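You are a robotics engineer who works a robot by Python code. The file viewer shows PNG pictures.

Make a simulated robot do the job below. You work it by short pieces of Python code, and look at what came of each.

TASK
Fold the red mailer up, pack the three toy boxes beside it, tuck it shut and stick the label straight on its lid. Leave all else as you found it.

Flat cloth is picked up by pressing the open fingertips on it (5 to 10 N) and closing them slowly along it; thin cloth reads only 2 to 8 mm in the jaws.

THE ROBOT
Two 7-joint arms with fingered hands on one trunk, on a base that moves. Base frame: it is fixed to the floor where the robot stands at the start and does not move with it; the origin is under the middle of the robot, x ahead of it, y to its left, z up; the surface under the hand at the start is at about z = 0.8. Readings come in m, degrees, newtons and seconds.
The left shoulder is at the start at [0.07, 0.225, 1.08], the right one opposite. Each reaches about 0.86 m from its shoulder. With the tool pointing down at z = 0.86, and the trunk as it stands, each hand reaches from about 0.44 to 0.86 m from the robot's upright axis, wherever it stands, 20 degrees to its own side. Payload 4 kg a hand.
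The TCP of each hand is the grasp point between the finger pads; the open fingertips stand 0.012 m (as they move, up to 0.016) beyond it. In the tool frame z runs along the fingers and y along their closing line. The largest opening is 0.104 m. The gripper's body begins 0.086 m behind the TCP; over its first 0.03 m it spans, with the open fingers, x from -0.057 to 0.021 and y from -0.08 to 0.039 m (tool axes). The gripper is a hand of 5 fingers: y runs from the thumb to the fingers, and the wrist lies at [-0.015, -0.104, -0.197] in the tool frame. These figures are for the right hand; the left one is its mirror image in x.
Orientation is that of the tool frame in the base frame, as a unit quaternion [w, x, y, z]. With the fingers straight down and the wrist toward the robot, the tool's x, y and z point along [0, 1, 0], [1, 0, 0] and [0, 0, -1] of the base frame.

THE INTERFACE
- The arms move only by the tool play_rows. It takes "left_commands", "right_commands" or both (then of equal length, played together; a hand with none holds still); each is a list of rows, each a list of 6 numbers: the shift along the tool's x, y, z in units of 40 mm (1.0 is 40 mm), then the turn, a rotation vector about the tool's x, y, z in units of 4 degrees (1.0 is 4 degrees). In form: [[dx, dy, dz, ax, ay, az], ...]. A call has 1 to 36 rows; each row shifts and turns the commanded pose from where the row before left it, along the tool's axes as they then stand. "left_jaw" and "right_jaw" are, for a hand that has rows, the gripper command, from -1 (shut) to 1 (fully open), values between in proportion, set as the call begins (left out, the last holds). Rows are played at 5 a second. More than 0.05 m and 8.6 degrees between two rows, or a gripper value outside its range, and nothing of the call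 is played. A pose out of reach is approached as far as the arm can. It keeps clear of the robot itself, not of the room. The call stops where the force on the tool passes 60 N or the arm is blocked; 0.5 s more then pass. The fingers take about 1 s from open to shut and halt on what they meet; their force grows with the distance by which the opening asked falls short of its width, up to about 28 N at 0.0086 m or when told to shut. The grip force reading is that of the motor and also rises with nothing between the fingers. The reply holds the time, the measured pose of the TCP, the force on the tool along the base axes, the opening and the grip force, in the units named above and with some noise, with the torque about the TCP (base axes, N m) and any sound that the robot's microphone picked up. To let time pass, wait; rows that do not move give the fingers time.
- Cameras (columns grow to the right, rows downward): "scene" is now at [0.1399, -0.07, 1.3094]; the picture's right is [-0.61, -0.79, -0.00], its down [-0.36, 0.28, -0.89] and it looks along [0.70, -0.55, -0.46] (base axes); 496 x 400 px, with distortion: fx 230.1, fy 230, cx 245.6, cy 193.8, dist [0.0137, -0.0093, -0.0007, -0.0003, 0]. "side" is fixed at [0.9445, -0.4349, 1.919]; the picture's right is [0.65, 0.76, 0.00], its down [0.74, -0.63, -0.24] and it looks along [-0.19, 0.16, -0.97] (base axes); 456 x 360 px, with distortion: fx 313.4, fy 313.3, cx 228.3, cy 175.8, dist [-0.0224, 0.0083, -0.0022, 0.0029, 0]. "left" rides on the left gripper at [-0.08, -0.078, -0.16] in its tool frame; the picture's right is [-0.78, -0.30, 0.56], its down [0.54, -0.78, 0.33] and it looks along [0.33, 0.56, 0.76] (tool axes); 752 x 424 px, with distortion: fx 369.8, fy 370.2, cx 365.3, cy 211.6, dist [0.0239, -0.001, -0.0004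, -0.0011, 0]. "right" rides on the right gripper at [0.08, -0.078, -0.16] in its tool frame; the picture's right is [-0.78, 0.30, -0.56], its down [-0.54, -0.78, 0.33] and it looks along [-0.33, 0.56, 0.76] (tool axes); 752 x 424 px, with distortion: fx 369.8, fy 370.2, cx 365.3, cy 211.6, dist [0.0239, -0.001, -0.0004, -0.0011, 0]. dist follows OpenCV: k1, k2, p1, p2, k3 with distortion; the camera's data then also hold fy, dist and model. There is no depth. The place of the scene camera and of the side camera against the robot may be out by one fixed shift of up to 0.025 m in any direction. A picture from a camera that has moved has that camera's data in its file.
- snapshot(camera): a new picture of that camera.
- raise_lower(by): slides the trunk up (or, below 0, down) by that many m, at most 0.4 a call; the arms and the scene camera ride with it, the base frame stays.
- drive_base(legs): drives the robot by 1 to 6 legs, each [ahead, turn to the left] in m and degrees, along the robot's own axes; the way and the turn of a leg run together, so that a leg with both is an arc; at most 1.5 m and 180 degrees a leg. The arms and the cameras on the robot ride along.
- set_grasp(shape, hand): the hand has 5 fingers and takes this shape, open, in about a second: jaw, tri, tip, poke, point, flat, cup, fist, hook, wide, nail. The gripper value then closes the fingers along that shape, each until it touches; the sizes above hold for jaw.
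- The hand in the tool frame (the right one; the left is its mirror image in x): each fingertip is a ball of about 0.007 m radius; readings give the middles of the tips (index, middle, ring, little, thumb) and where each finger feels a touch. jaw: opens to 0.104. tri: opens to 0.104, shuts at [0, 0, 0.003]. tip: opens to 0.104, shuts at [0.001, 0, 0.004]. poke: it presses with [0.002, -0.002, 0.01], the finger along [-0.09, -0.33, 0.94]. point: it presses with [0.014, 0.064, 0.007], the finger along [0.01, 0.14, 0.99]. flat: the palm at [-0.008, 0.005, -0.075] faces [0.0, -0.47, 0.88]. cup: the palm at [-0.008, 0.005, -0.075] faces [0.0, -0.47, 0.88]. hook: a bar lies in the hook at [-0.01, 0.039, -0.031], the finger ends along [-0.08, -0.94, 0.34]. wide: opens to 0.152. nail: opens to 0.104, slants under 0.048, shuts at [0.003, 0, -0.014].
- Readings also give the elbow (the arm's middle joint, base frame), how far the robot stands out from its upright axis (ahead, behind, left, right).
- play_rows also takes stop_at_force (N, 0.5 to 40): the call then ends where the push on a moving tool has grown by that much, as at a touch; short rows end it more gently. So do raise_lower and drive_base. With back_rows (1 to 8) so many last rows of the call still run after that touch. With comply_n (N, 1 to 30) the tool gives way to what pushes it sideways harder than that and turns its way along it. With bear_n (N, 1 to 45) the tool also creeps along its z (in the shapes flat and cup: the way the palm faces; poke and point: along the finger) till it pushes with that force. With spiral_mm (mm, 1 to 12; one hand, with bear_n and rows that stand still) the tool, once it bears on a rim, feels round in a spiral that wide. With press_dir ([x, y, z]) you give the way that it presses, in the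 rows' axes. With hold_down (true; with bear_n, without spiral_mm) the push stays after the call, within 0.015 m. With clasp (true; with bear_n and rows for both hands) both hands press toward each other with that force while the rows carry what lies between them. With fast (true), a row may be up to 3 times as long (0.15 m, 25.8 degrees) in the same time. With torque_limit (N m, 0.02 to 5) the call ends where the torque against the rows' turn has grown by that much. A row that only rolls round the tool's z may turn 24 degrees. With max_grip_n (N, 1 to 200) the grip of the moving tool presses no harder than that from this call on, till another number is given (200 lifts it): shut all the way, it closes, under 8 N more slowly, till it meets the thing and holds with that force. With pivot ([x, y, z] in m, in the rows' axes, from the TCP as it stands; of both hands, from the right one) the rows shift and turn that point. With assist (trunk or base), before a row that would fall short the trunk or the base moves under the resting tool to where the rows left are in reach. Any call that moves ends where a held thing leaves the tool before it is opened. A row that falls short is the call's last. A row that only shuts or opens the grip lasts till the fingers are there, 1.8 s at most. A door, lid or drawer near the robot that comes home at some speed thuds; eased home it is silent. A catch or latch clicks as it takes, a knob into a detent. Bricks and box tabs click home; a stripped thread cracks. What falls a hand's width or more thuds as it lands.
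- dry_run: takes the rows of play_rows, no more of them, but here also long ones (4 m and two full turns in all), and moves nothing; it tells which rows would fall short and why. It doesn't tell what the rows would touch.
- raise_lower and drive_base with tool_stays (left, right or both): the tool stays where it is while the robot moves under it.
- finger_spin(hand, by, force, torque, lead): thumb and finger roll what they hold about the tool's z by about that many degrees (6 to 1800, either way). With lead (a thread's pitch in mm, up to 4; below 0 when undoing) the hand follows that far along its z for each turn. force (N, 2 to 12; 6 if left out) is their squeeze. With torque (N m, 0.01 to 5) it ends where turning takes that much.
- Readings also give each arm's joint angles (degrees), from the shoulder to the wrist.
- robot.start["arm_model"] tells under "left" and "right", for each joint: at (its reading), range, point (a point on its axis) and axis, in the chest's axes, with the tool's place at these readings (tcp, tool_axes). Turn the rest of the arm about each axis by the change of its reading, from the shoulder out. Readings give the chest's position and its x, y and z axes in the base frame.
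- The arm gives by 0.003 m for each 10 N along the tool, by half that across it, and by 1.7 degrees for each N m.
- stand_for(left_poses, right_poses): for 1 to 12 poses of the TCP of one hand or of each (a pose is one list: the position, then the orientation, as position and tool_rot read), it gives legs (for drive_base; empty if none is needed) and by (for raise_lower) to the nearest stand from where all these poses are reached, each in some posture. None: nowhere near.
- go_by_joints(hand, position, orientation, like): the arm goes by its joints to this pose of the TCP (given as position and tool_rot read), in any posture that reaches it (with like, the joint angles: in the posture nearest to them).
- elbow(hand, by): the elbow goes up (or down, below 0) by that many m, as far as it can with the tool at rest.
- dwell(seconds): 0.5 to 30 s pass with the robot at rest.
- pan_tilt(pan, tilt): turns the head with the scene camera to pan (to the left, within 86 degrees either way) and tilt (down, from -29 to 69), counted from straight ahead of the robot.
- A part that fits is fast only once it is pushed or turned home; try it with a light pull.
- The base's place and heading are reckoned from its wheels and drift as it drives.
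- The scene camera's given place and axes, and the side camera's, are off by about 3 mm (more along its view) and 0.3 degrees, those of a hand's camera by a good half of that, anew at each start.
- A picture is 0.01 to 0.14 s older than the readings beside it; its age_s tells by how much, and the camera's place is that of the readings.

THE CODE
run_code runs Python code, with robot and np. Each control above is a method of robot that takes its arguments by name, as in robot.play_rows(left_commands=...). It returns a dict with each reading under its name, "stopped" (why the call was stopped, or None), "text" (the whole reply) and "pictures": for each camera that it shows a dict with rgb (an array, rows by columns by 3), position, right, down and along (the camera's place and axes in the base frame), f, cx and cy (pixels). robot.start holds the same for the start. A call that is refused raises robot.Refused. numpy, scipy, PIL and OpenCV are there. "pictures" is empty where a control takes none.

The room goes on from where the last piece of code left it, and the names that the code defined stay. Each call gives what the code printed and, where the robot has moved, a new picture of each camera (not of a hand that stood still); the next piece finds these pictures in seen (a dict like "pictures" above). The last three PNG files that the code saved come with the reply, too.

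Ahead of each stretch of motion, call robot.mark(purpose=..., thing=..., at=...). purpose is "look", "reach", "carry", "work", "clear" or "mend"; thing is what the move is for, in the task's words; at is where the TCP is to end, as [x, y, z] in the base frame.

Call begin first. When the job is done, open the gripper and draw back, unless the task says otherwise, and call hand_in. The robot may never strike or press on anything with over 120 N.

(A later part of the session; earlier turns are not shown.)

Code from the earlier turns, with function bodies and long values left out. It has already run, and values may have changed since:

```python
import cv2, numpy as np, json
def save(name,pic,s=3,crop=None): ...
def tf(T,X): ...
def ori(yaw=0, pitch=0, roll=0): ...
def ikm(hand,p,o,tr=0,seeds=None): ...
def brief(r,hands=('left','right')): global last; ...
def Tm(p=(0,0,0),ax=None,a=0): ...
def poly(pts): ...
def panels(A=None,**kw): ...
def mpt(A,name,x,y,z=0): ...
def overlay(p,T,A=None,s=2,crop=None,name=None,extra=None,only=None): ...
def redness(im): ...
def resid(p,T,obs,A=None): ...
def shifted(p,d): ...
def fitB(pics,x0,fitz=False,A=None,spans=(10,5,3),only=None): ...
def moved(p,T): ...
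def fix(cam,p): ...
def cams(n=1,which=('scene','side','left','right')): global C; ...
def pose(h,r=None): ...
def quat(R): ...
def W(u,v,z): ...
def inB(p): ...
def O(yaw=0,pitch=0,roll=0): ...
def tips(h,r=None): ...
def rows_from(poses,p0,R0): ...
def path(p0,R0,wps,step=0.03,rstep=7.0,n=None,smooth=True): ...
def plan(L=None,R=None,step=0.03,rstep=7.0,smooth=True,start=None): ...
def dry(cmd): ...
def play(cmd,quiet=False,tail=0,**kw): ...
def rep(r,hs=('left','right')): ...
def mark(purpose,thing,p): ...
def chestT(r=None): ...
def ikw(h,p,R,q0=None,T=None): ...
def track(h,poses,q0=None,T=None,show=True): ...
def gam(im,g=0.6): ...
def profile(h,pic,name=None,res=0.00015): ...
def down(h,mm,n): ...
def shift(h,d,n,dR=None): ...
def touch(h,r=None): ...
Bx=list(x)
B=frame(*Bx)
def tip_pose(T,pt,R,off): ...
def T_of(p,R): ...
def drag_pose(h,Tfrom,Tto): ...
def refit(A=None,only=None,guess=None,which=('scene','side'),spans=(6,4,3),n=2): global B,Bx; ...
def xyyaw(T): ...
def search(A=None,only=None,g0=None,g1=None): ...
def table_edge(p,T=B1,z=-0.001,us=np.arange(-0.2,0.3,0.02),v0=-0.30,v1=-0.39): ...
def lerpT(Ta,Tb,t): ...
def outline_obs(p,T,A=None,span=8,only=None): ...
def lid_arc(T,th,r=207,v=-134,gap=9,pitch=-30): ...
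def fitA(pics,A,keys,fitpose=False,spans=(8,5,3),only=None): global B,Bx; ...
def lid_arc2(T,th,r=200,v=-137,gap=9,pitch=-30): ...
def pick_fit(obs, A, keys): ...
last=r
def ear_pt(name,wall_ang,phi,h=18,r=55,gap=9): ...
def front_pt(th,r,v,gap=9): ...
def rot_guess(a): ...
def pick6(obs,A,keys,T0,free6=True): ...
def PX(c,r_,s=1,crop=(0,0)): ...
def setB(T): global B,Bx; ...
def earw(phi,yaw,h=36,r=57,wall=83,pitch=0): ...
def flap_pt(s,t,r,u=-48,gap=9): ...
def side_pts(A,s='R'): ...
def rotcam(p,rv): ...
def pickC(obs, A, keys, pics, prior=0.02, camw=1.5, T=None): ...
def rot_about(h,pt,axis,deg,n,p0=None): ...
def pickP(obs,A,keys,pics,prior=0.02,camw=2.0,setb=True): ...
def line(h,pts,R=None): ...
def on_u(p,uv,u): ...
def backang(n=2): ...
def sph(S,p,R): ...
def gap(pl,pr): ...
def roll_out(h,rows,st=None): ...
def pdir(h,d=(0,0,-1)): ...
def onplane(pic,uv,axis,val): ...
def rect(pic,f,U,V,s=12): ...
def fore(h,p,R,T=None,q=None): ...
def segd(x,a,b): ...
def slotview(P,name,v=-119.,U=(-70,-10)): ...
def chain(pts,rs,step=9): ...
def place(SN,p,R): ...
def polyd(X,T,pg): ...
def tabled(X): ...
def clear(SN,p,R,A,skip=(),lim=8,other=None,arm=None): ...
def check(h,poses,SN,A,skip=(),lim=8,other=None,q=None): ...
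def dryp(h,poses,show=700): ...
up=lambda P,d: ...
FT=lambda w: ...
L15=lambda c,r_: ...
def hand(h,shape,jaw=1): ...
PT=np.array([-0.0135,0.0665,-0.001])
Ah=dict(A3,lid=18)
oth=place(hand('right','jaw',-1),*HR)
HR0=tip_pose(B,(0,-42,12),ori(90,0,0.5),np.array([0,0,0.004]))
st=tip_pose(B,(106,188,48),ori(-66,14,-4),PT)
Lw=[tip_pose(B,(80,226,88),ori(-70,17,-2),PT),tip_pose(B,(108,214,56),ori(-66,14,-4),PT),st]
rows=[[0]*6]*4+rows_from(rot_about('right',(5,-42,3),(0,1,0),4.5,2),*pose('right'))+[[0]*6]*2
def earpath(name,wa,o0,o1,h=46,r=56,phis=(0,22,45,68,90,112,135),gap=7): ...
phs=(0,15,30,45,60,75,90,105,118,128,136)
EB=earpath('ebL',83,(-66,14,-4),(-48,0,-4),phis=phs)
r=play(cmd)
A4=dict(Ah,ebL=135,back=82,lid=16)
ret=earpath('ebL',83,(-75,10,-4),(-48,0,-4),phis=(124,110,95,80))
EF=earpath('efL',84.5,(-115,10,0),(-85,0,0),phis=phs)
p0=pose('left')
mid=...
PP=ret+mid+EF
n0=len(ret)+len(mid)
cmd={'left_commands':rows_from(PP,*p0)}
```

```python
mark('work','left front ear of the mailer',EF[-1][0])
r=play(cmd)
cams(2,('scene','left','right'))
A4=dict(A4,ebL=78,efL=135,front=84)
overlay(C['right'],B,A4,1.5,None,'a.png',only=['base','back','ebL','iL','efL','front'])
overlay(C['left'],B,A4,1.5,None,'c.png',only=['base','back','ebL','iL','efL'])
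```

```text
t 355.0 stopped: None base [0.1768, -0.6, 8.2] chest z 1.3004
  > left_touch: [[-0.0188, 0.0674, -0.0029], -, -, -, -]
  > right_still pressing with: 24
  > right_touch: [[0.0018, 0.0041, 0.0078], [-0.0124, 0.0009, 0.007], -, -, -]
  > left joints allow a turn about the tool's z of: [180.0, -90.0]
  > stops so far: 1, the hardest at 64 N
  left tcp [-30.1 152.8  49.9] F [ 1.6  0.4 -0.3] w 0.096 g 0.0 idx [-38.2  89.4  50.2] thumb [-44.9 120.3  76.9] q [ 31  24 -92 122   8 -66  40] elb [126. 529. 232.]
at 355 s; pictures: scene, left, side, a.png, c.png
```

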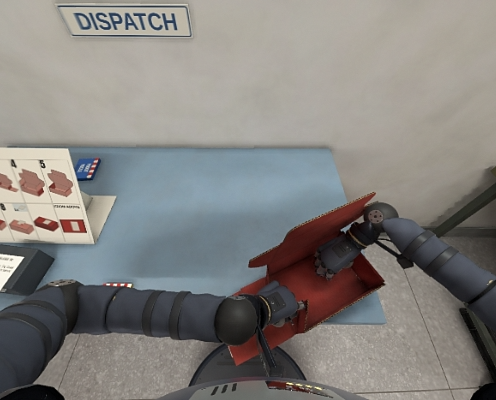

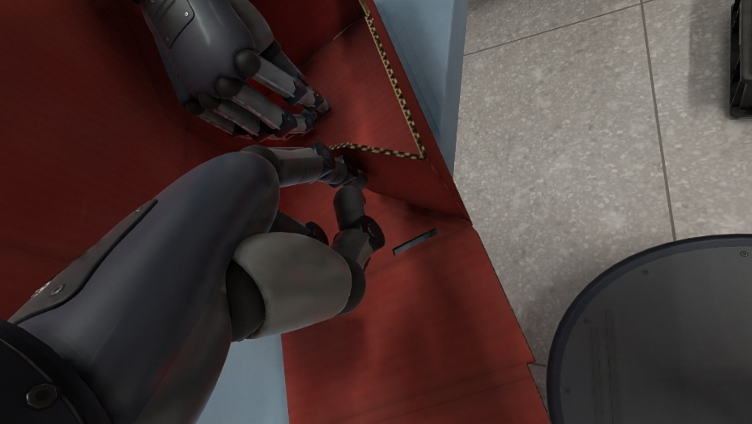

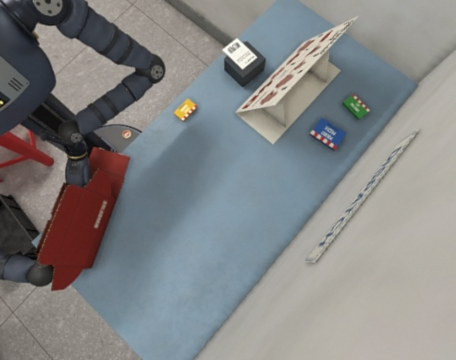

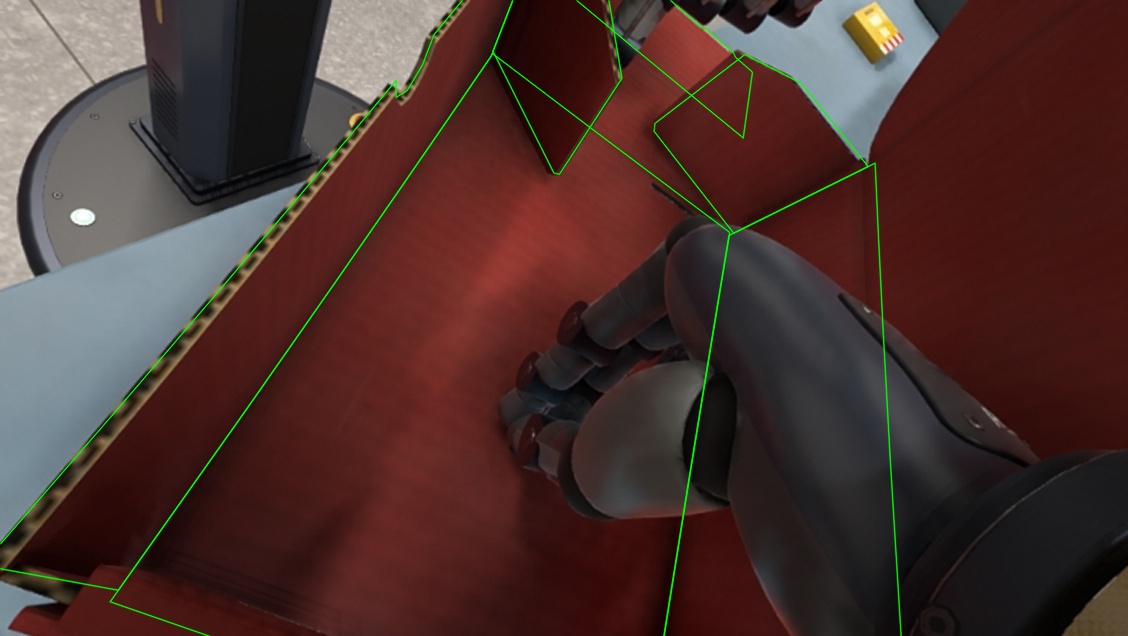

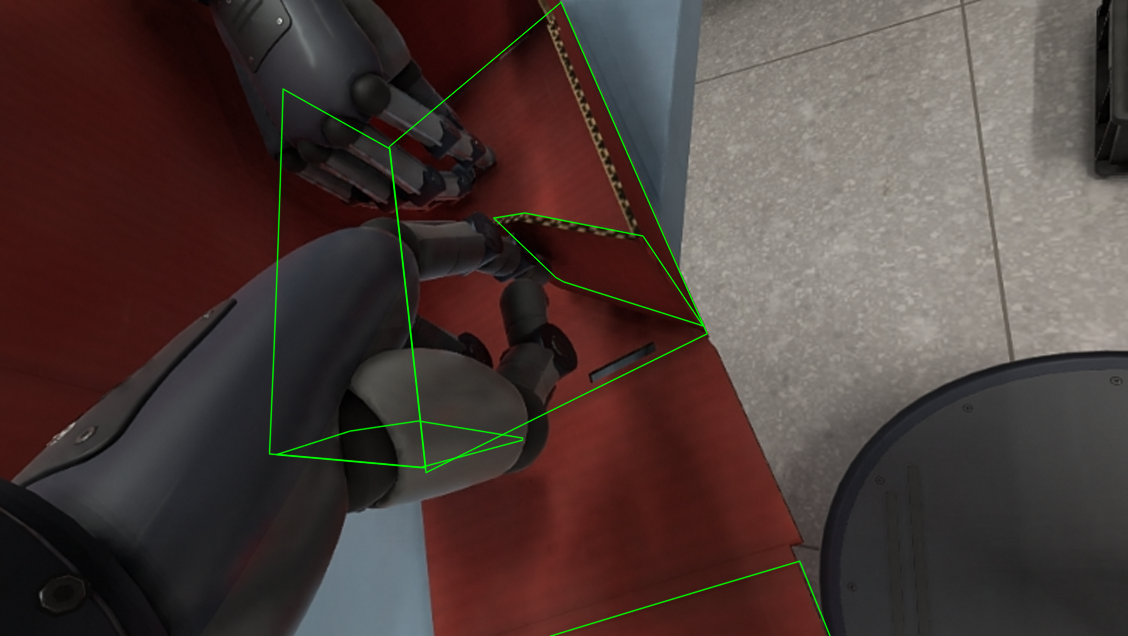

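```python
ret=earpath('efL',84.5,(-100,16,0),(-85,0,0),phis=(124,110,95,80))
PRE=tip_pose(B,(-62,312,-22),ori(-92,58,0),FT(58))
mid=path(*ret[-1],[tip_pose(B,(-42,205,62),ori(-92,20,0),PT),tip_pose(B,(-66,285,50),ori(-92,42,0),PT),PRE],0.03,7.5)
PP=ret+mid
A5=dict(A4,efL=78)
q=check('left',PP,hand('left','point'),lambda i:dict(A4,efL=[124,110,95,80][i] if i<4 else 78),other=oth)
check('left',[PRE],hand('left','jaw',1),A5,lim=20,q=q)
cmd={'left_commands':rows_from(PP,*pose('left'))}; print(np.abs(np.array(cmd['left_commands'])).max(0)); dry(cmd);
```

```text
0 [-24 165  49] [ 25  28 -87 123   8 -63  33]  efL/idx:1
1 [-18 177  48] [ 21  32 -82 125   8 -59  27]  efL/idx:2
2 [-14 191  46] [ 17  35 -79 126   9 -54  22]  efL/idx:2
3 [-15 205  43] [ 14  38 -77 127  10 -49  18]  efL/idx:2
4 [-19 233  42] [  7  46 -74 128   6 -37  17]  
5 [-24 259  39] [ -1  52 -70 127   0 -23  18]  
6 [-31 283  35] [-12  55 -63 124  -9  -8  22]  
7 [-39 308  26] [-25  55 -51 118 -12   8  20]  
8 [-47 328  13] [-29  54 -48 110  -5  23  11]  
9 [-53 335  -2] [-26  52 -53 101   1  37   4]  
10 [-59 337 -24] [-20  47 -59  89   3  50   1]  
11 [-64 334 -51] [-16  40 -63  73   3  64   1]  iL/idx:6
0 [-64 334 -51] [-15  40 -64  73   4  64   0]  iL/mid:2
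[0.21863663 0.69472048 0.48772241 1.67652473 0.04087562 0.41574213]
dry 12 : every row is in reach
left fingertips at the last pose, as now bent (base frame): [[0.311, -0.53, 0.803], [0.287, -0.445, 0.775], [0.296, -0.433, 0.775], [0.305, -0.423, 0.777], [0.287, -0.499, 0.791]]
at 355 s; pictures: scene, side
```

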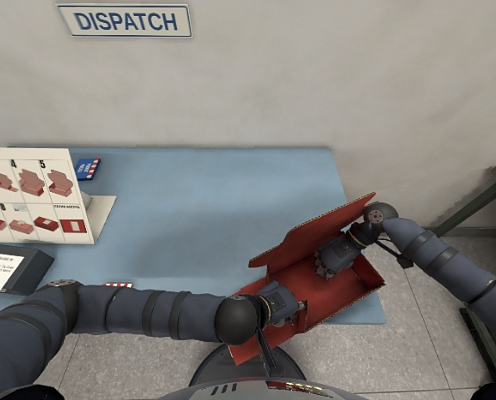

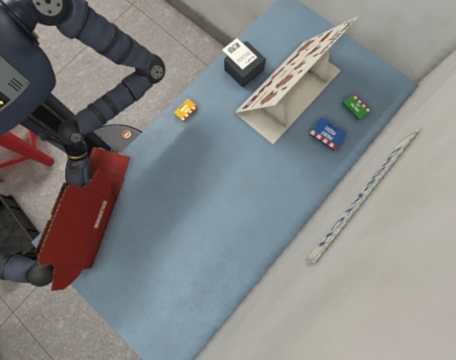

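```python
PRE=tip_pose(B,(-62,320,-22),ori(-92,58,0),FT(58))
PP=ret+path(*ret[-1],[tip_pose(B,(-42,205,62),ori(-92,20,0),PT),tip_pose(B,(-66,290,50),ori(-92,42,0),PT),PRE],0.03,7.5)
mark('reach','left side flap of the mailer',PRE[0])
r=play({'left_commands':rows_from(PP,*pose('left'))})
r=robot.set_grasp(shape='jaw',hand='left'); rep(r,['left']); print(r['left_fingertips'])
cams(2,('scene','left','right'))
overlay(C['right'],B,A5,1.5,None,'a.png',only=['base','back','ebL','iL','efL','front'])
overlay(C['scene'],B,A5,4,(130,160,410,400),'b.png',only=['base','back','ebL','iL','efL'])
overlay(C['left'],B,A5,1.5,None,'c.png',only=['base','back','ebL','iL','efL'])
```

```text
t 358.1 stopped: None base [0.1768, -0.6, 8.3] chest z 1.3003
  > right_still pressing with: 24
  > right_touch: [[0.0015, 0.0035, 0.0082], [-0.0108, 0.0011, 0.0075], -, -, [0.0007, -0.003, 0.0073]]
  > left joints allow a turn about the tool's z of: [170.0, -170.0]
  > stops so far: 1, the hardest at 64 N
  left tcp [-63.7 340.6 -50.5] F [-0.3 -0.4 -0.1] w 0.096 g 0.0 idx [-78.7 308.4   3.3] thumb [-81.4 347.7 -10. ] q [-32  27 -26  73 -32  70  22] elb [-138.  677.  237.]
t 359.0 stopped: None base [0.1768, -0.6, 8.2] chest z 1.3002
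  > right_still pressing with: 24
  > right_touch: [[0.0019, 0.0038, 0.0084], [-0.0117, 0.0004, 0.0067], -, -, [0.0007, -0.0029, 0.0069]]
  > stops so far: 1, the hardest at 64 N
  left tcp [-64.3 340.4 -50.8] F [-0.2 -0.3 -0.4] w 0.0933 g 0.1 idx [-71.1 309.1  -2.2] thumb [-64.8 366.7 -97.2] q [-32  26 -26  72 -32  71  22] elb [-138.  676.  237.]
[[-0.0057, 0.0579, 0.0012], [0.0102, 0.0553, 0.0044], [0.0276, 0.0501, 0.0015], [0.0426, 0.0462, -0.0143], [-0.0014, -0.0533, 0.0022]]
at 363 s; pictures: scene, left, side, a.png, b.png, c.png
```

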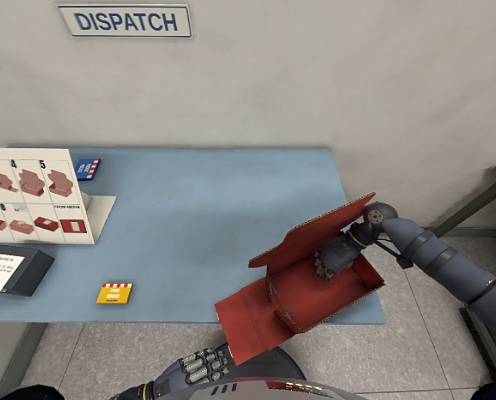

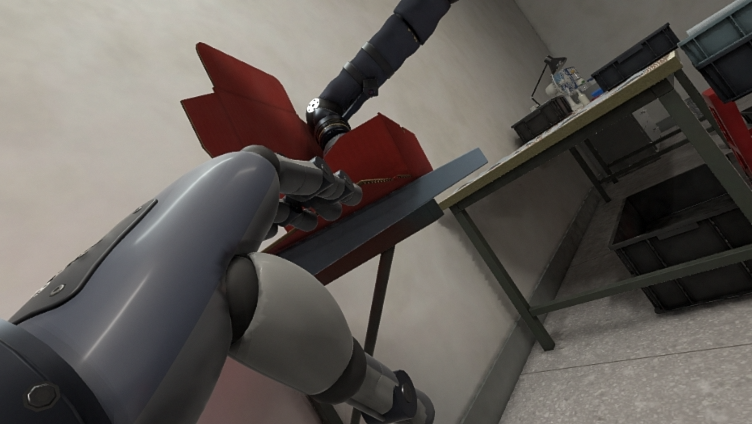

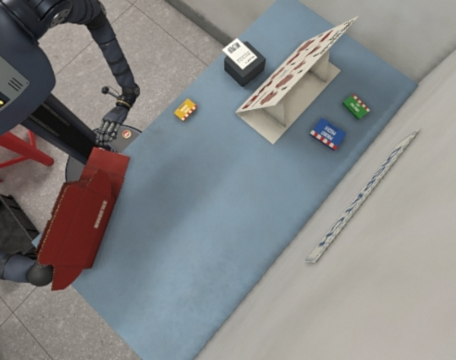

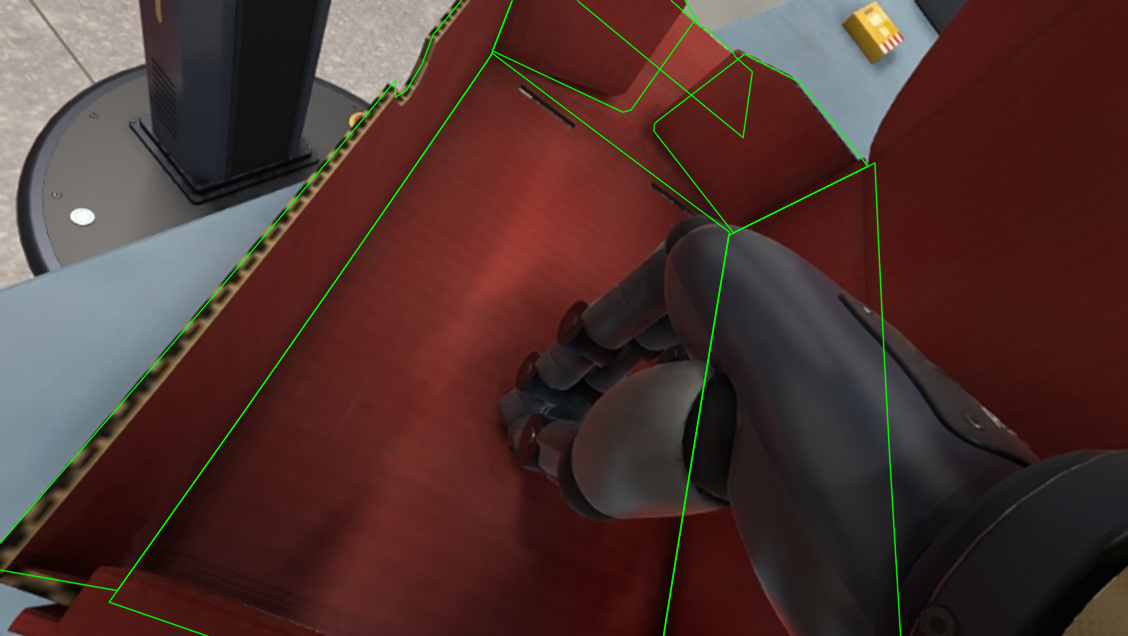

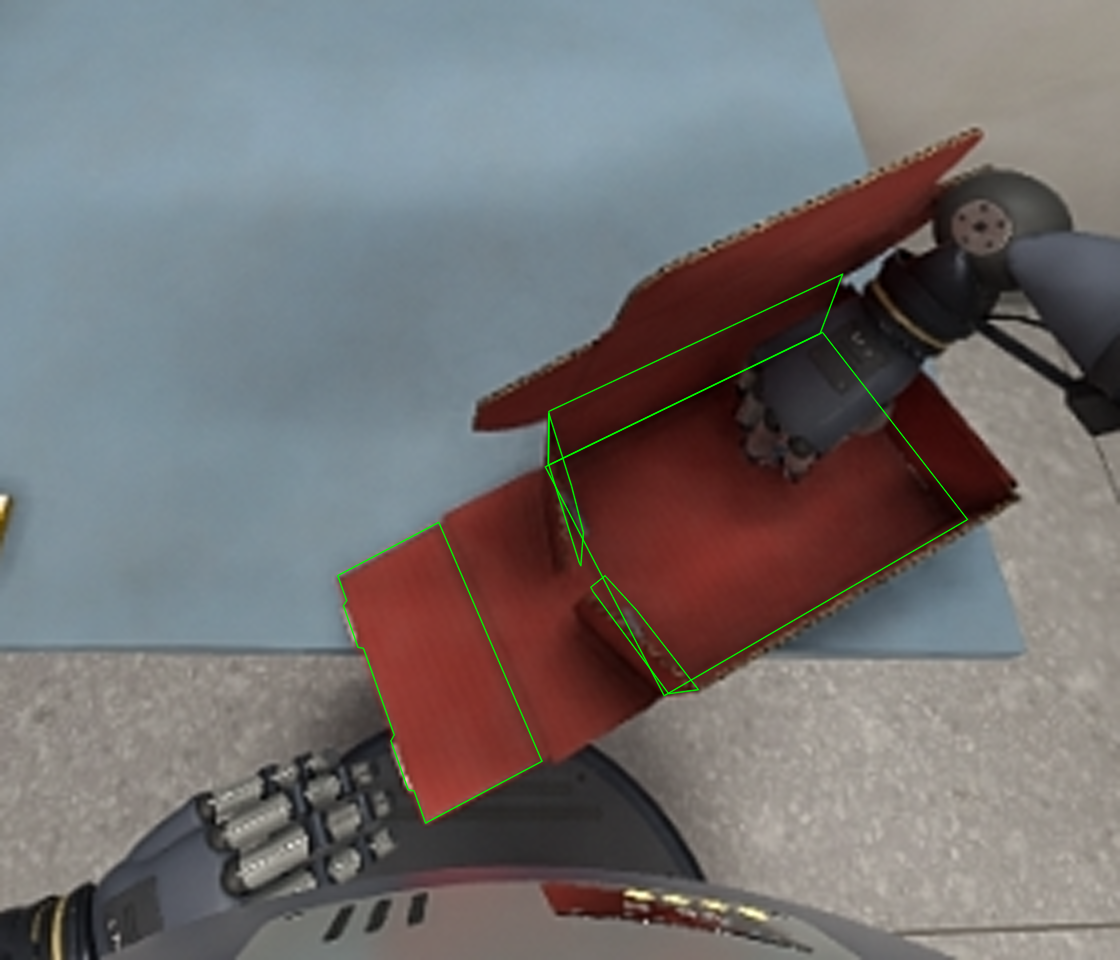

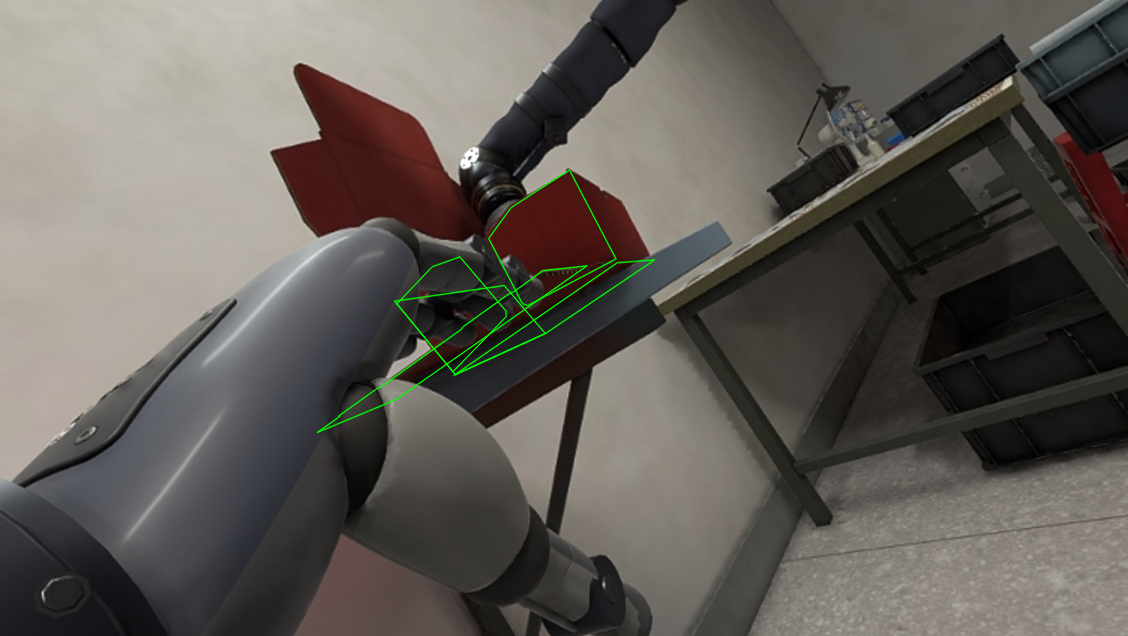

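```python
FP=[((-59,296,-25),58),((-58,274,-21),58),((-58,273,4),58),((-58,266,36),58),((-57,252,66),56),((-54,231,93),52),((-49,203,117),46),((-42,170,133),38),((-32,136,141),31)]
FL=[tip_pose(B,p,ori(-92,a,0),FT(58)) for p,a in FP]
PP=path(*pose('left'),FL,0.022,5)
cmd={'left_commands':rows_from(PP,*pose('left'))}; print(len(PP)); d=dry(cmd)
assert 'every row' in d['text']
mark('work','left side flap of the mailer',FL[-1][0])
r=play(cmd,left_jaw=0.115); print(r['left_fingertips'])
cams(2,('scene','left','right'))
A6=dict(A5,oL=72,sL=18,iL=18,efL=88,ebL=88)
on=['base','ebL','oL','iL','efL']
overlay(C['right'],B,A6,1.5,None,'a.png',only=on)
overlay(C['scene'],B,A6,4,(130,160,410,400),'b.png',only=on)
overlay(C['left'],B,A6,1.5,None,'c.png',only=on)
```

```text
13
dry 13 : every row is in reach
left fingertips at the last pose, as now bent (base frame): [[0.443, -0.662, 0.954], [0.459, -0.655, 0.952], [0.472, -0.645, 0.956], [0.479, -0.627, 0.971], [0.396, -0.573, 0.894]]
t 368.3 stopped: None base [0.1767, -0.6, 8.3] chest z 1.3014
  > left_touch: [-, -, -, -, [0.0007, -0.0333, 0.0056]]
  > right_still pressing with: 24
  > right_touch: [-, [-0.0107, 0.0012, 0.0061], -, -, [0.0007, -0.0047, 0.009]]
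  > left joints allow a turn about the tool's z of: [130.0, -80.0]
  > stops so far: 1, the hardest at 64 N
  left tcp [-33.2 168.9 123.3] F [ 0.1  1.  -0.8] w 0.059 g 0.0 idx [-40.7 137.1 137.9] thumb [-32.8 201.7 101.1] q [ 24  44 -92 132 -24 -30  52] elb [114. 642. 275.]
[[-0.0064, 0.035, 0.0038], [0.01, 0.0356, 0.0034], [0.0263, 0.0372, 0.0003], [0.0434, 0.0388, -0.0119], [-0.0006, -0.0395, 0.0024]]
at 368 s; pictures: scene, right, left, side, a.png, b.png, c.png
```

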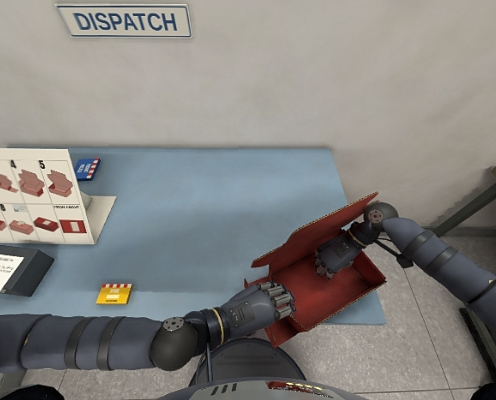

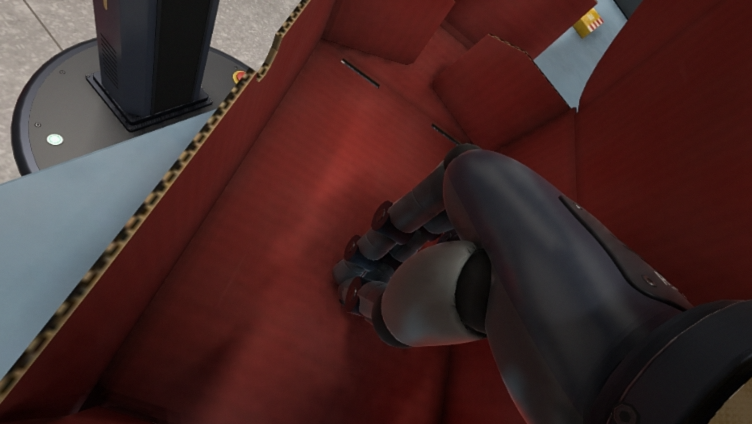

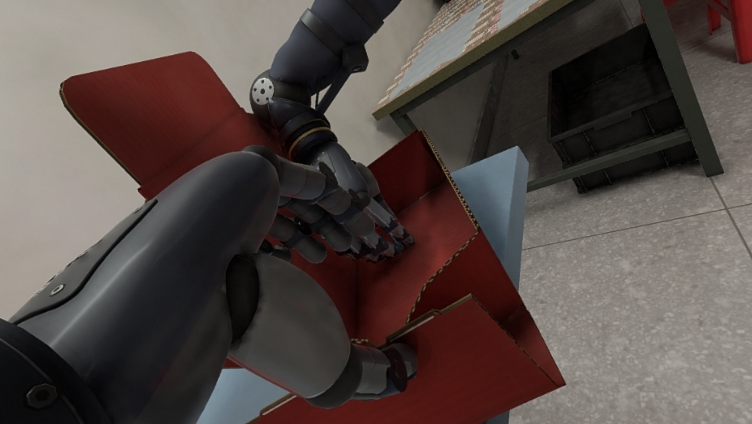

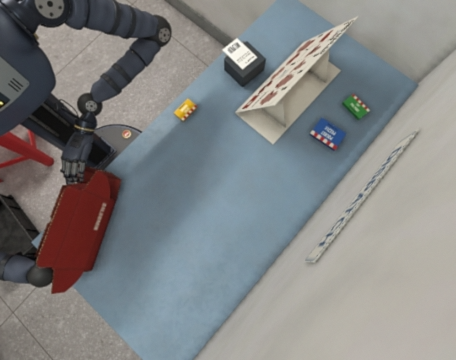

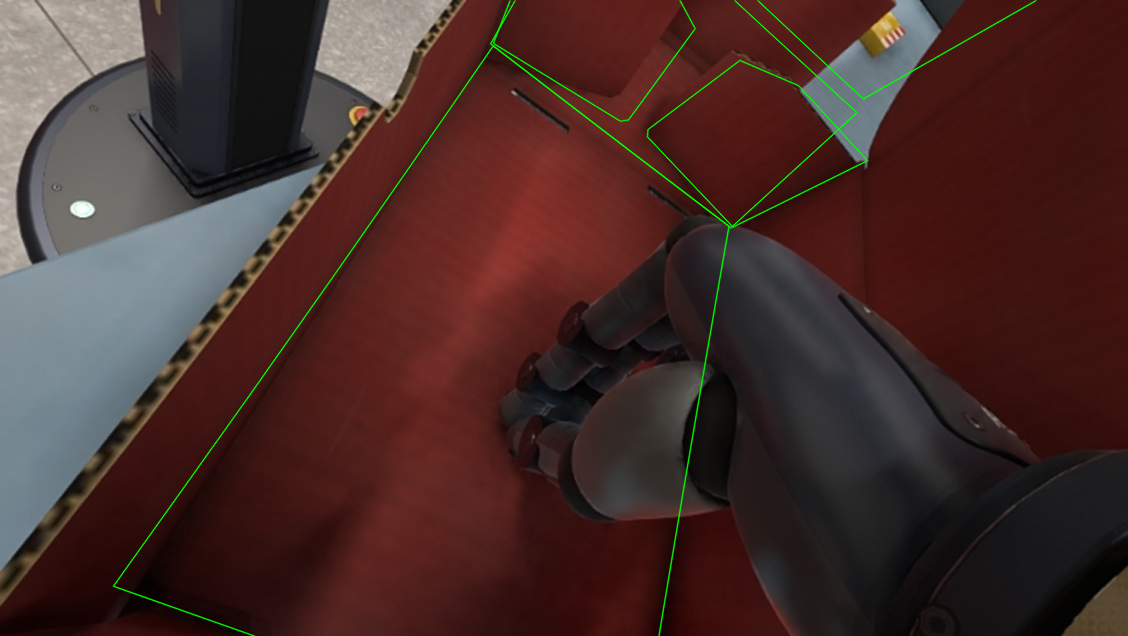

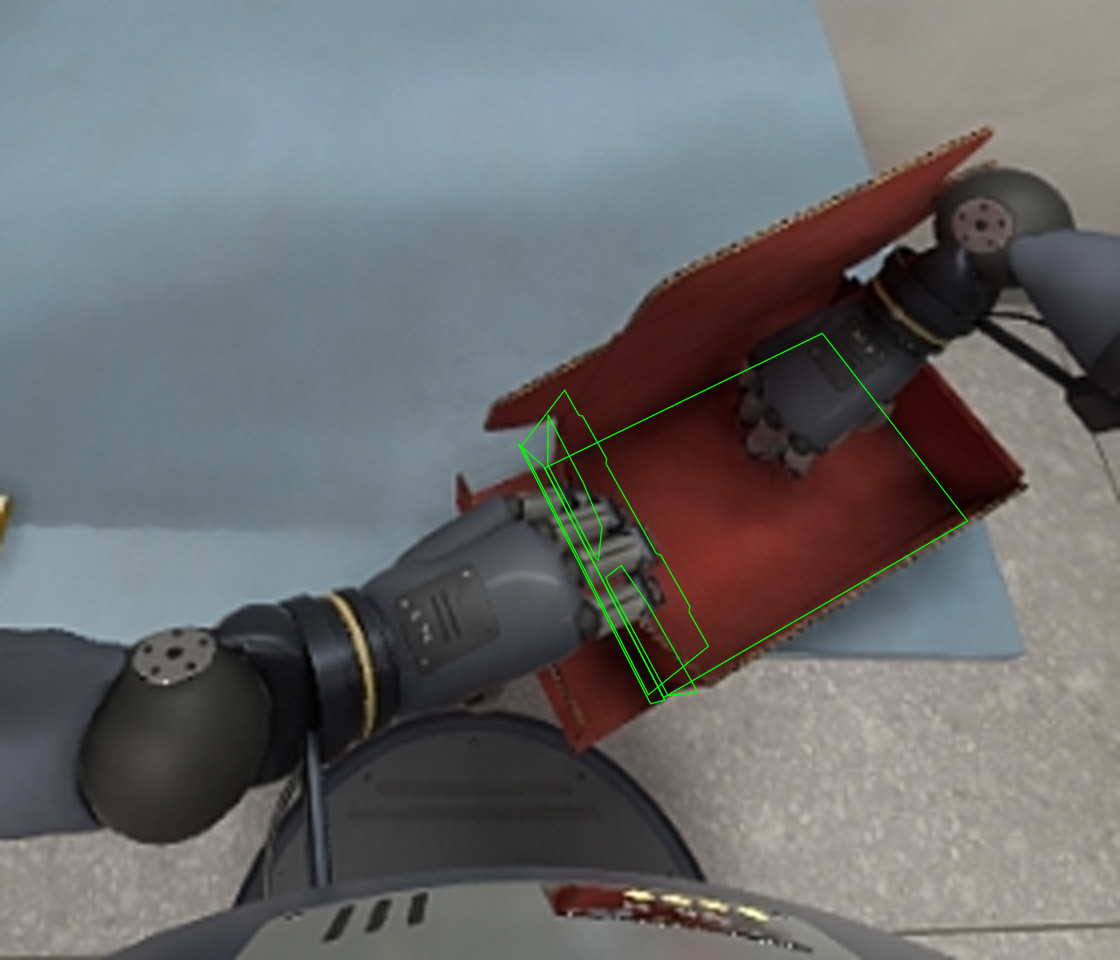

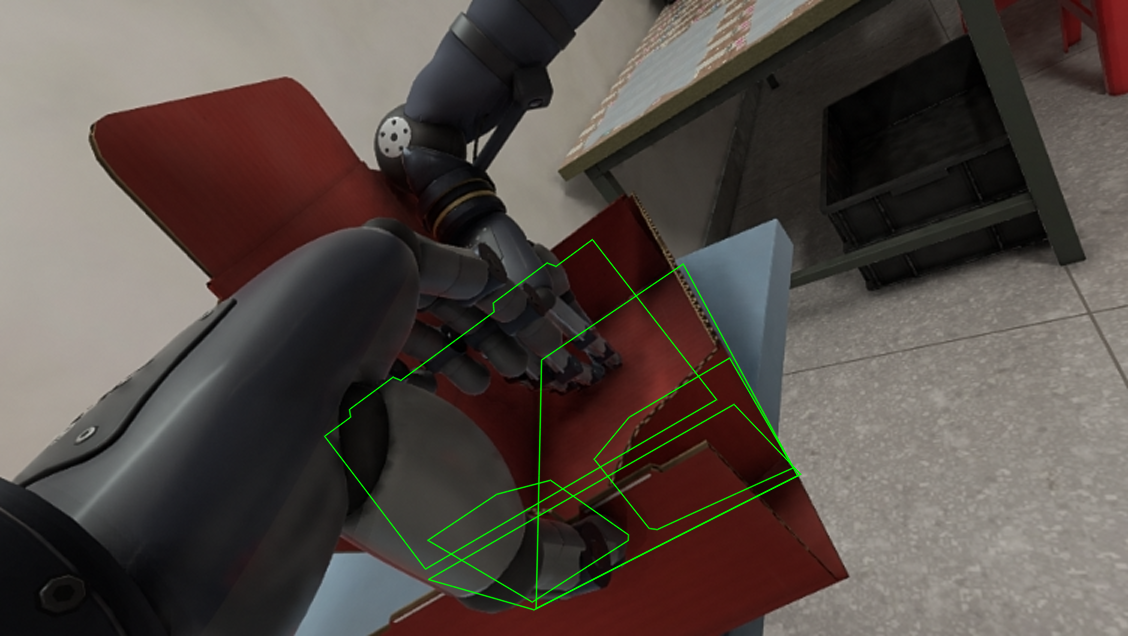

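```python
cams(4)
save('a.png',gam(C['left']['rgb'],0.55),4,(370,200,600,424))
save('b.png',gam(C['right']['rgb'],0.55),3,(270,0,640,200))
save('c.png',gam(C['side']['rgb'],0.7),7,(30,140,150,300))
```

```text
at 368 s; pictures: a.png, b.png, c.png
```

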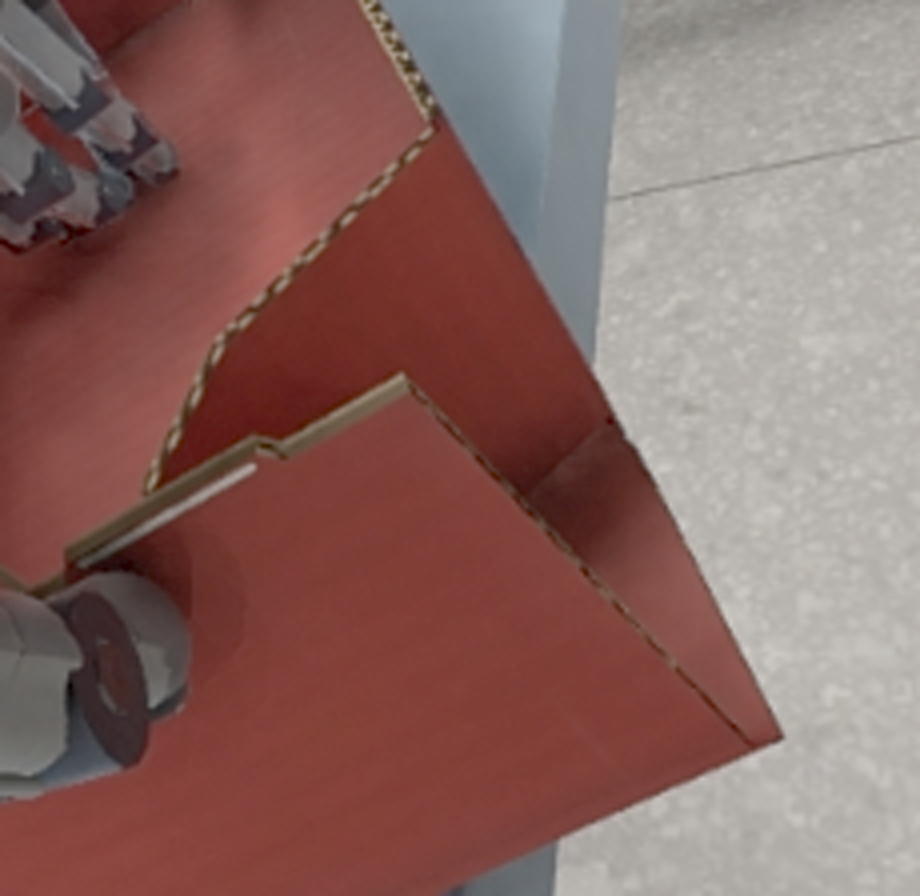

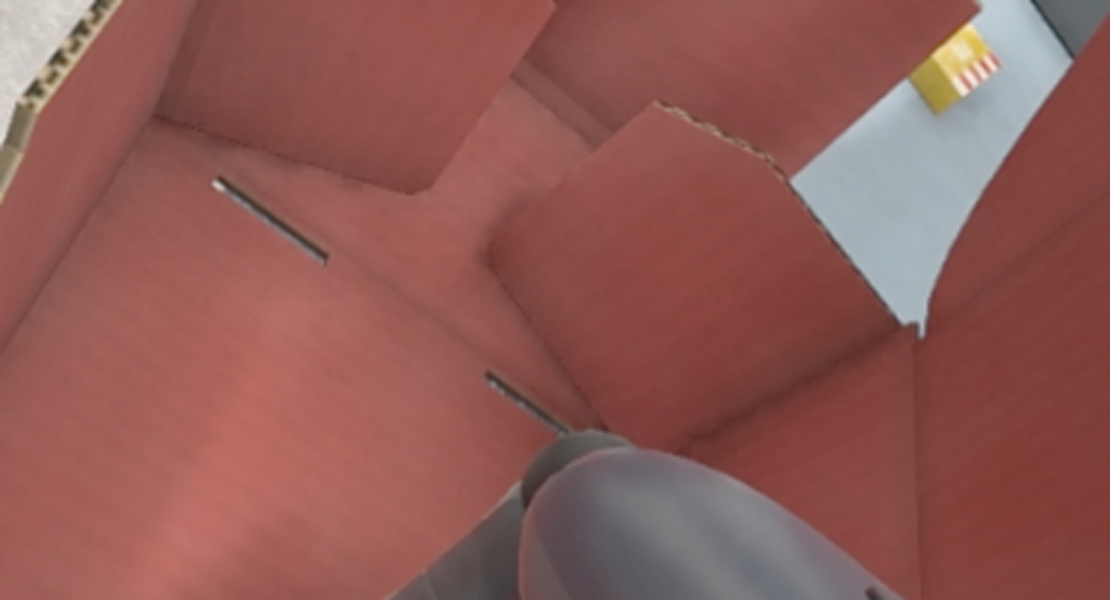

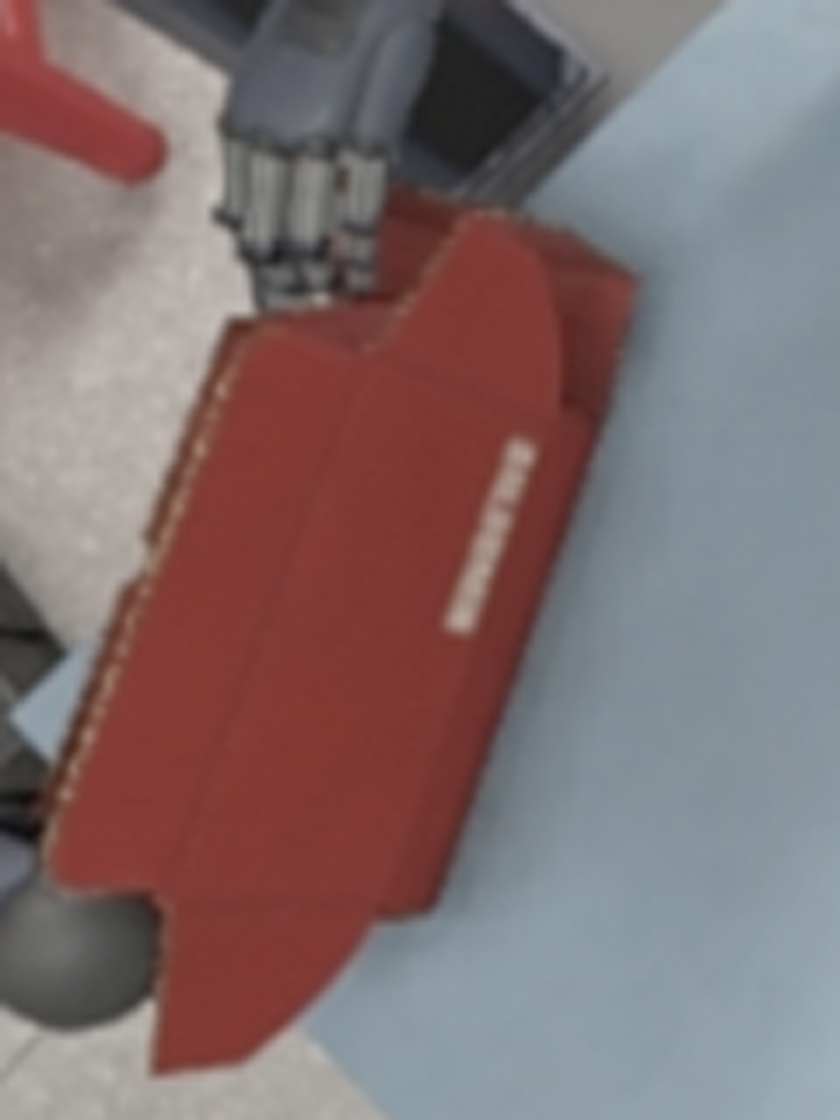

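```python
Lp=lambda c,r_:PX(c,r_,4,(370,200)); Rp=lambda c,r_:PX(c,r_,3,(270,0)); Sp=lambda c,r_:PX(c,r_,7,(30,140))
obs=[('left','iL',-74,76,Lp(405,378)),('left','oL',-80.5,80,Lp(783,737)),('left','efL',-75.5,0,Lp(435,118)),('left','efL',-72,50,Lp(217,350)),('left','base',-79,125.5,Lp(628,440)),('left','front',-77.5,-123,np.array([421,131.])),
('right','efL',-6,75,Rp(430,187)),('right','efL',-60,75,Rp(553,8)),('right','ebL',60,75,Rp(657,103)),('right','ebL',6,75,Rp(492,243)),('right','iL',74,76,Rp(980,10)),('right','base',-79,125.5,Rp(152,120)),('right','back',78.5,123,Rp(917,323)),
('side','oL',80.5,80,Sp(640,278)),('side','dR',126,-68,Sp(153,1075)),('side','front',-77.5,123,Sp(225,320)),('side','base',79,-125.5,Sp(432,910))]
A6,CC=pickP(obs,dict(A5,oL=30,sL=30,iL=30),['lid','front','back','oL','sL','iL','efL','ebL'],C)
print(Bx[2]-7.75, side_pts(A6,1) if True else '')
on=['base','ebL','oL','iL','efL','front','back']
overlay(CC['right'],B,A6,1.5,None,'a.png',only=on)
overlay(CC['left'],B,A6,1.5,None,'c.png',only=on); rep(last)
```

```text
{'lid': 13.4, 'front': 84.4, 'back': 84.3, 'oL': 17.9, 'sL': 57.5, 'iL': 15.2, 'efL': 66.7, 'ebL': 68.8} shift [ 3.8 -7.2  1.4] B1 [-157.4 -183.2] cam [-0.09 -0.06 -0.21  0.52  0.3  -0.47] res [ 0.6 -0.  -0.1 -0.3  0.8  3.8  1.1  0.2 -1.8 -0.3 -0.6 -1.6 -0.4  1.1
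  0.8 -0.5  0.4 -0.5 -0.8 -0.   0.3  0.4 -0.2 -0.1 -0.  -0.1 -0.2  0.1
 -0.1  0.3  0.7  0.3  0.8  0.8]
Traceback (most recent call last):
  File "code152", line 6, in <module>
    print(Bx[2]-7.75, side_pts(A6,1) if True else '')
                      ~~~~~~~~^^^^^^
  File "code79", line 6, in side_pts
    return {k:(tf(pn[n+s][0],np.array([0,y*sg,0])/1000)*1000).round(1)[1:] for k,n,y in(('top','o',80),('spine','s',6),('tip','i',76))}
                     ~^~
TypeError: can only concatenate str (not "int") to str
at 368 s; pictures: none, as the robot has not moved
```

```python
print(Bx[2]-7.75, side_pts(A6,'L'))
on=['base','ebL','oL','iL','efL','front','back']
overlay(CC['right'],B,A6,1.5,None,'a.png',only=on)
overlay(CC['left'],B,A6,1.5,None,'c.png',only=on); rep(last)
pn=panels(A6)
for k in('efL','ebL'): print(k,(tf(pn[k][0],pn[k][1])*1000).round())
print([inB(x) for x in tips('left')])
```

```text
27.094445974820296 {'top': array([201.6,  25.6]), 'spine': array([203.1,  31.4]), 'tip': array([202.3, 107.4])}
t 368.3 stopped: None base [0.1767, -0.6, 8.3] chest z 1.3014
  > left_touch: [-, -, -, -, [0.0007, -0.0333, 0.0056]]
  > right_still pressing with: 24
  > right_touch: [-, [-0.0107, 0.0012, 0.0061], -, -, [0.0007, -0.0047, 0.009]]
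  > left joints allow a turn about the tool's z of: [130.0, -80.0]
  > stops so far: 1, the hardest at 64 N
  left tcp [-32.9 177.  123.3] F [ 0.1  1.  -0.8] w 0.059 g 0.0 idx [-41.1 145.3 137.9] thumb [-31.6 209.7 101.1] q [ 24  44 -92 132 -24 -30  52] elb [125. 646. 275.]
  right tcp [ -2.2 -36.1  12.4] F [-0.6 -4.1 25.6] w 0.0 g 9.8 idx [ -7.8 -33.2   9.4] thumb [ -0.4 -40.8  10.8] q [ 19  44 -41  92  84 -83 -89] elb [-277. -145.  271.]
efL [[-79. 123.   4.]
 [-86. 123.  76.]
 [-40. 143.  77.]
 [-16. 153.  67.]
 [-11. 153.  14.]
 [-13. 151.  10.]]
ebL [[ 79. 123.   4.]
 [ 86. 123.  76.]
 [ 40. 141.  77.]
 [ 15. 150.  68.]
 [ 10. 150.  14.]
 [ 13. 149.  11.]]
[array([-41.1, 145.3, 137.9]), array([-24.7, 144.1, 138.5]), array([ -8.4, 143.3, 141.9]), array([  9. , 147.1, 153.1]), array([-31.6, 209.7, 101.1])]
at 368 s; pictures: a.png, c.png
```

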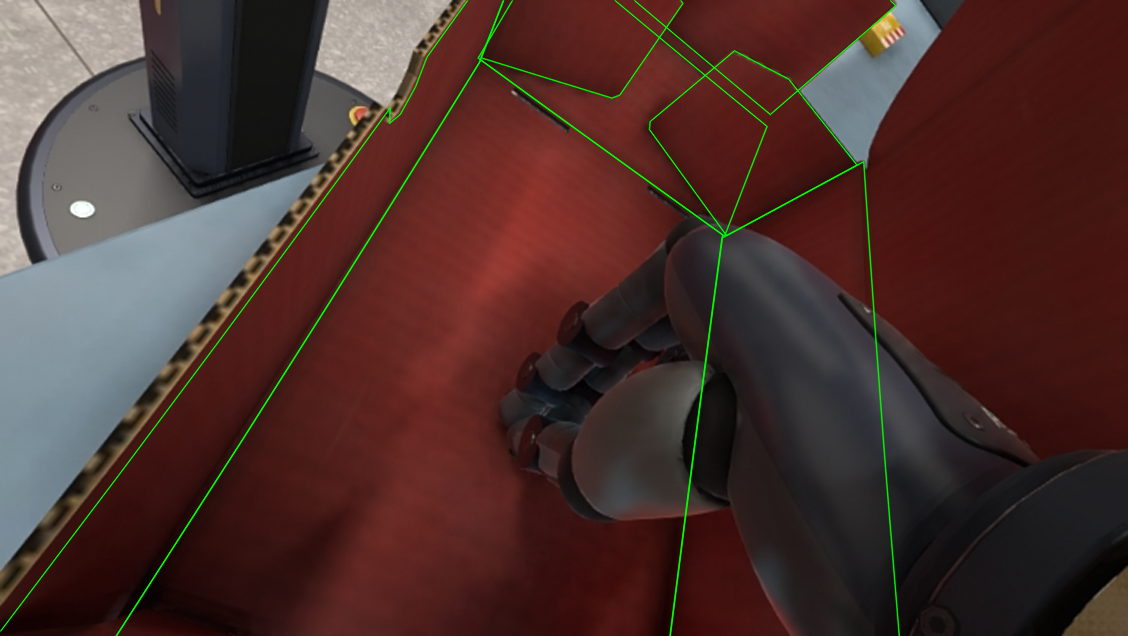

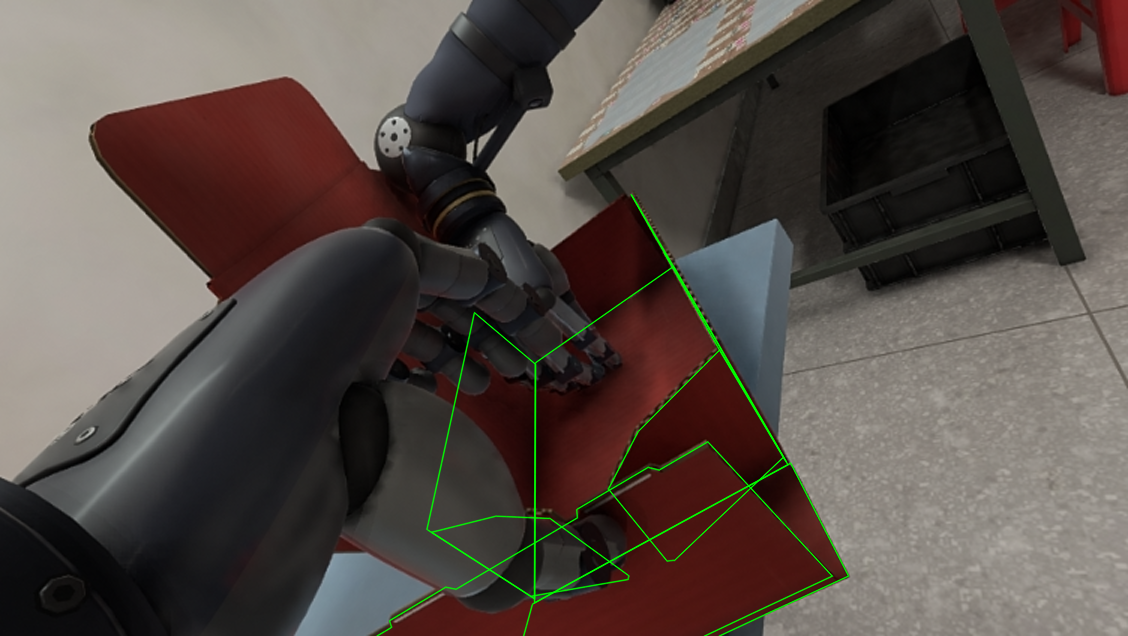

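```python
obs=[('left','iL',-74,76,Lp(405,378)),('left','oL',-80.5,80,Lp(783,737)),('left','efL',-75.5,0,Lp(435,118)),('left','efL',-72,50,Lp(217,350)),('left','front',-77.5,-123,np.array([421,131.])),
('right','efL',-6,75,Rp(430,187)),('right','efL',-60,75,Rp(553,8)),('right','ebL',60,75,Rp(657,103)),('right','ebL',6,75,Rp(492,243)),('right','iL',74,76,Rp(980,10)),('right','base',-41.5,120.5,Rp(271,221)),('right','base',-41.5,120.5,Rp(271,221)),('right','base',24,120.5,Rp(488,375)),('right','back',78.5,123,Rp(917,323)),('right','front',-77.5,11,Rp(28,103)),
('side','oL',80.5,80,Sp(640,278)),('side','dR',126,-68,Sp(153,1075)),('side','front',-77.5,123,Sp(225,320)),('side','base',79,-125.5,Sp(432,910)),
('scene','oL',-80.5,80,PX(580,752,4,(130,160))),('scene','front',-77.5,-123,PX(1027,485,4,(130,160))),('scene','dL',126,68,PX(493,405,4,(130,160)))]
A6,CC=pickP(obs,A6,['lid','front','back','oL','sL','iL','efL','ebL'],C,camw=3)
print(Bx[2]-7.75, side_pts(A6,'L'))
overlay(CC['right'],B,A6,1.5,None,'a.png',only=on)
overlay(CC['left'],B,A6,1.5,None,'c.png',only=on); rep(last)
pn=panels(A6)
for k in('efL','ebL'): print(k,(tf(pn[k][0],pn[k][1])*1000).round())
```

```text
{'lid': 13.9, 'front': 84.0, 'back': 84.1, 'oL': 17.6, 'sL': 65.6, 'iL': 6.7, 'efL': 67.5, 'ebL': 69.4} shift [-1.6 -0.6 -0.1] B1 [-158.5 -184.4] cam [-0.21  0.09 -0.53  0.48  0.15 -0.3 ] res [ 0.7 -0.  -0.5 -0.1  0.9  3.5  0.4 -1.  -1.1 -1.4 -0.4  0.9  0.7 -1.2
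  0.3 -0.8 -1.4 -0.4  0.5  0.5  0.7  0.6  0.7  0.6 -3.2 -1.1 -0.1  0.3
  0.8  0.3 -0.5  0.3 -0.9  0.4  0.2  0.2  0.2  0.8 -0.7  0.5  1.1  0.1
  0.8 -1. ]
26.961184522040767 {'top': array([201.8,  25.2]), 'spine': array([202.5,  31.1]), 'tip': array([202.6, 107.1])}
t 368.3 stopped: None base [0.1767, -0.6, 8.3] chest z 1.3014
  > left_touch: [-, -, -, -, [0.0007, -0.0333, 0.0056]]
  > right_still pressing with: 24
  > right_touch: [-, [-0.0107, 0.0012, 0.0061], -, -, [0.0007, -0.0047, 0.009]]
  > left joints allow a turn about the tool's z of: [130.0, -80.0]
  > stops so far: 1, the hardest at 64 N
  left tcp [-31.7 177.4 123.3] F [ 0.1  1.  -0.8] w 0.059 g 0.0 idx [-39.8 145.8 137.9] thumb [-30.5 210.2 101.1] q [ 24  44 -92 132 -24 -30  52] elb [125. 647. 275.]
  right tcp [ -0.5 -35.5  12.4] F [-0.5 -4.1 25.6] w 0.0 g 9.8 idx [ -6.1 -32.6   9.4] thumb [  1.3 -40.3  10.8] q [ 19  44 -41  92  84 -83 -89] elb [-275. -145.  271.]
efL [[-79. 123.   4.]
 [-87. 123.  76.]
 [-41. 142.  77.]
 [-16. 152.  68.]
 [-11. 152.  14.]
 [-13. 151.  11.]]
ebL [[ 79. 123.   4.]
 [ 87. 123.  76.]
 [ 40. 141.  77.]
 [ 15. 149.  68.]
 [ 10. 149.  14.]
 [ 12. 148.  11.]]
at 368 s; pictures: a.png, c.png
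```

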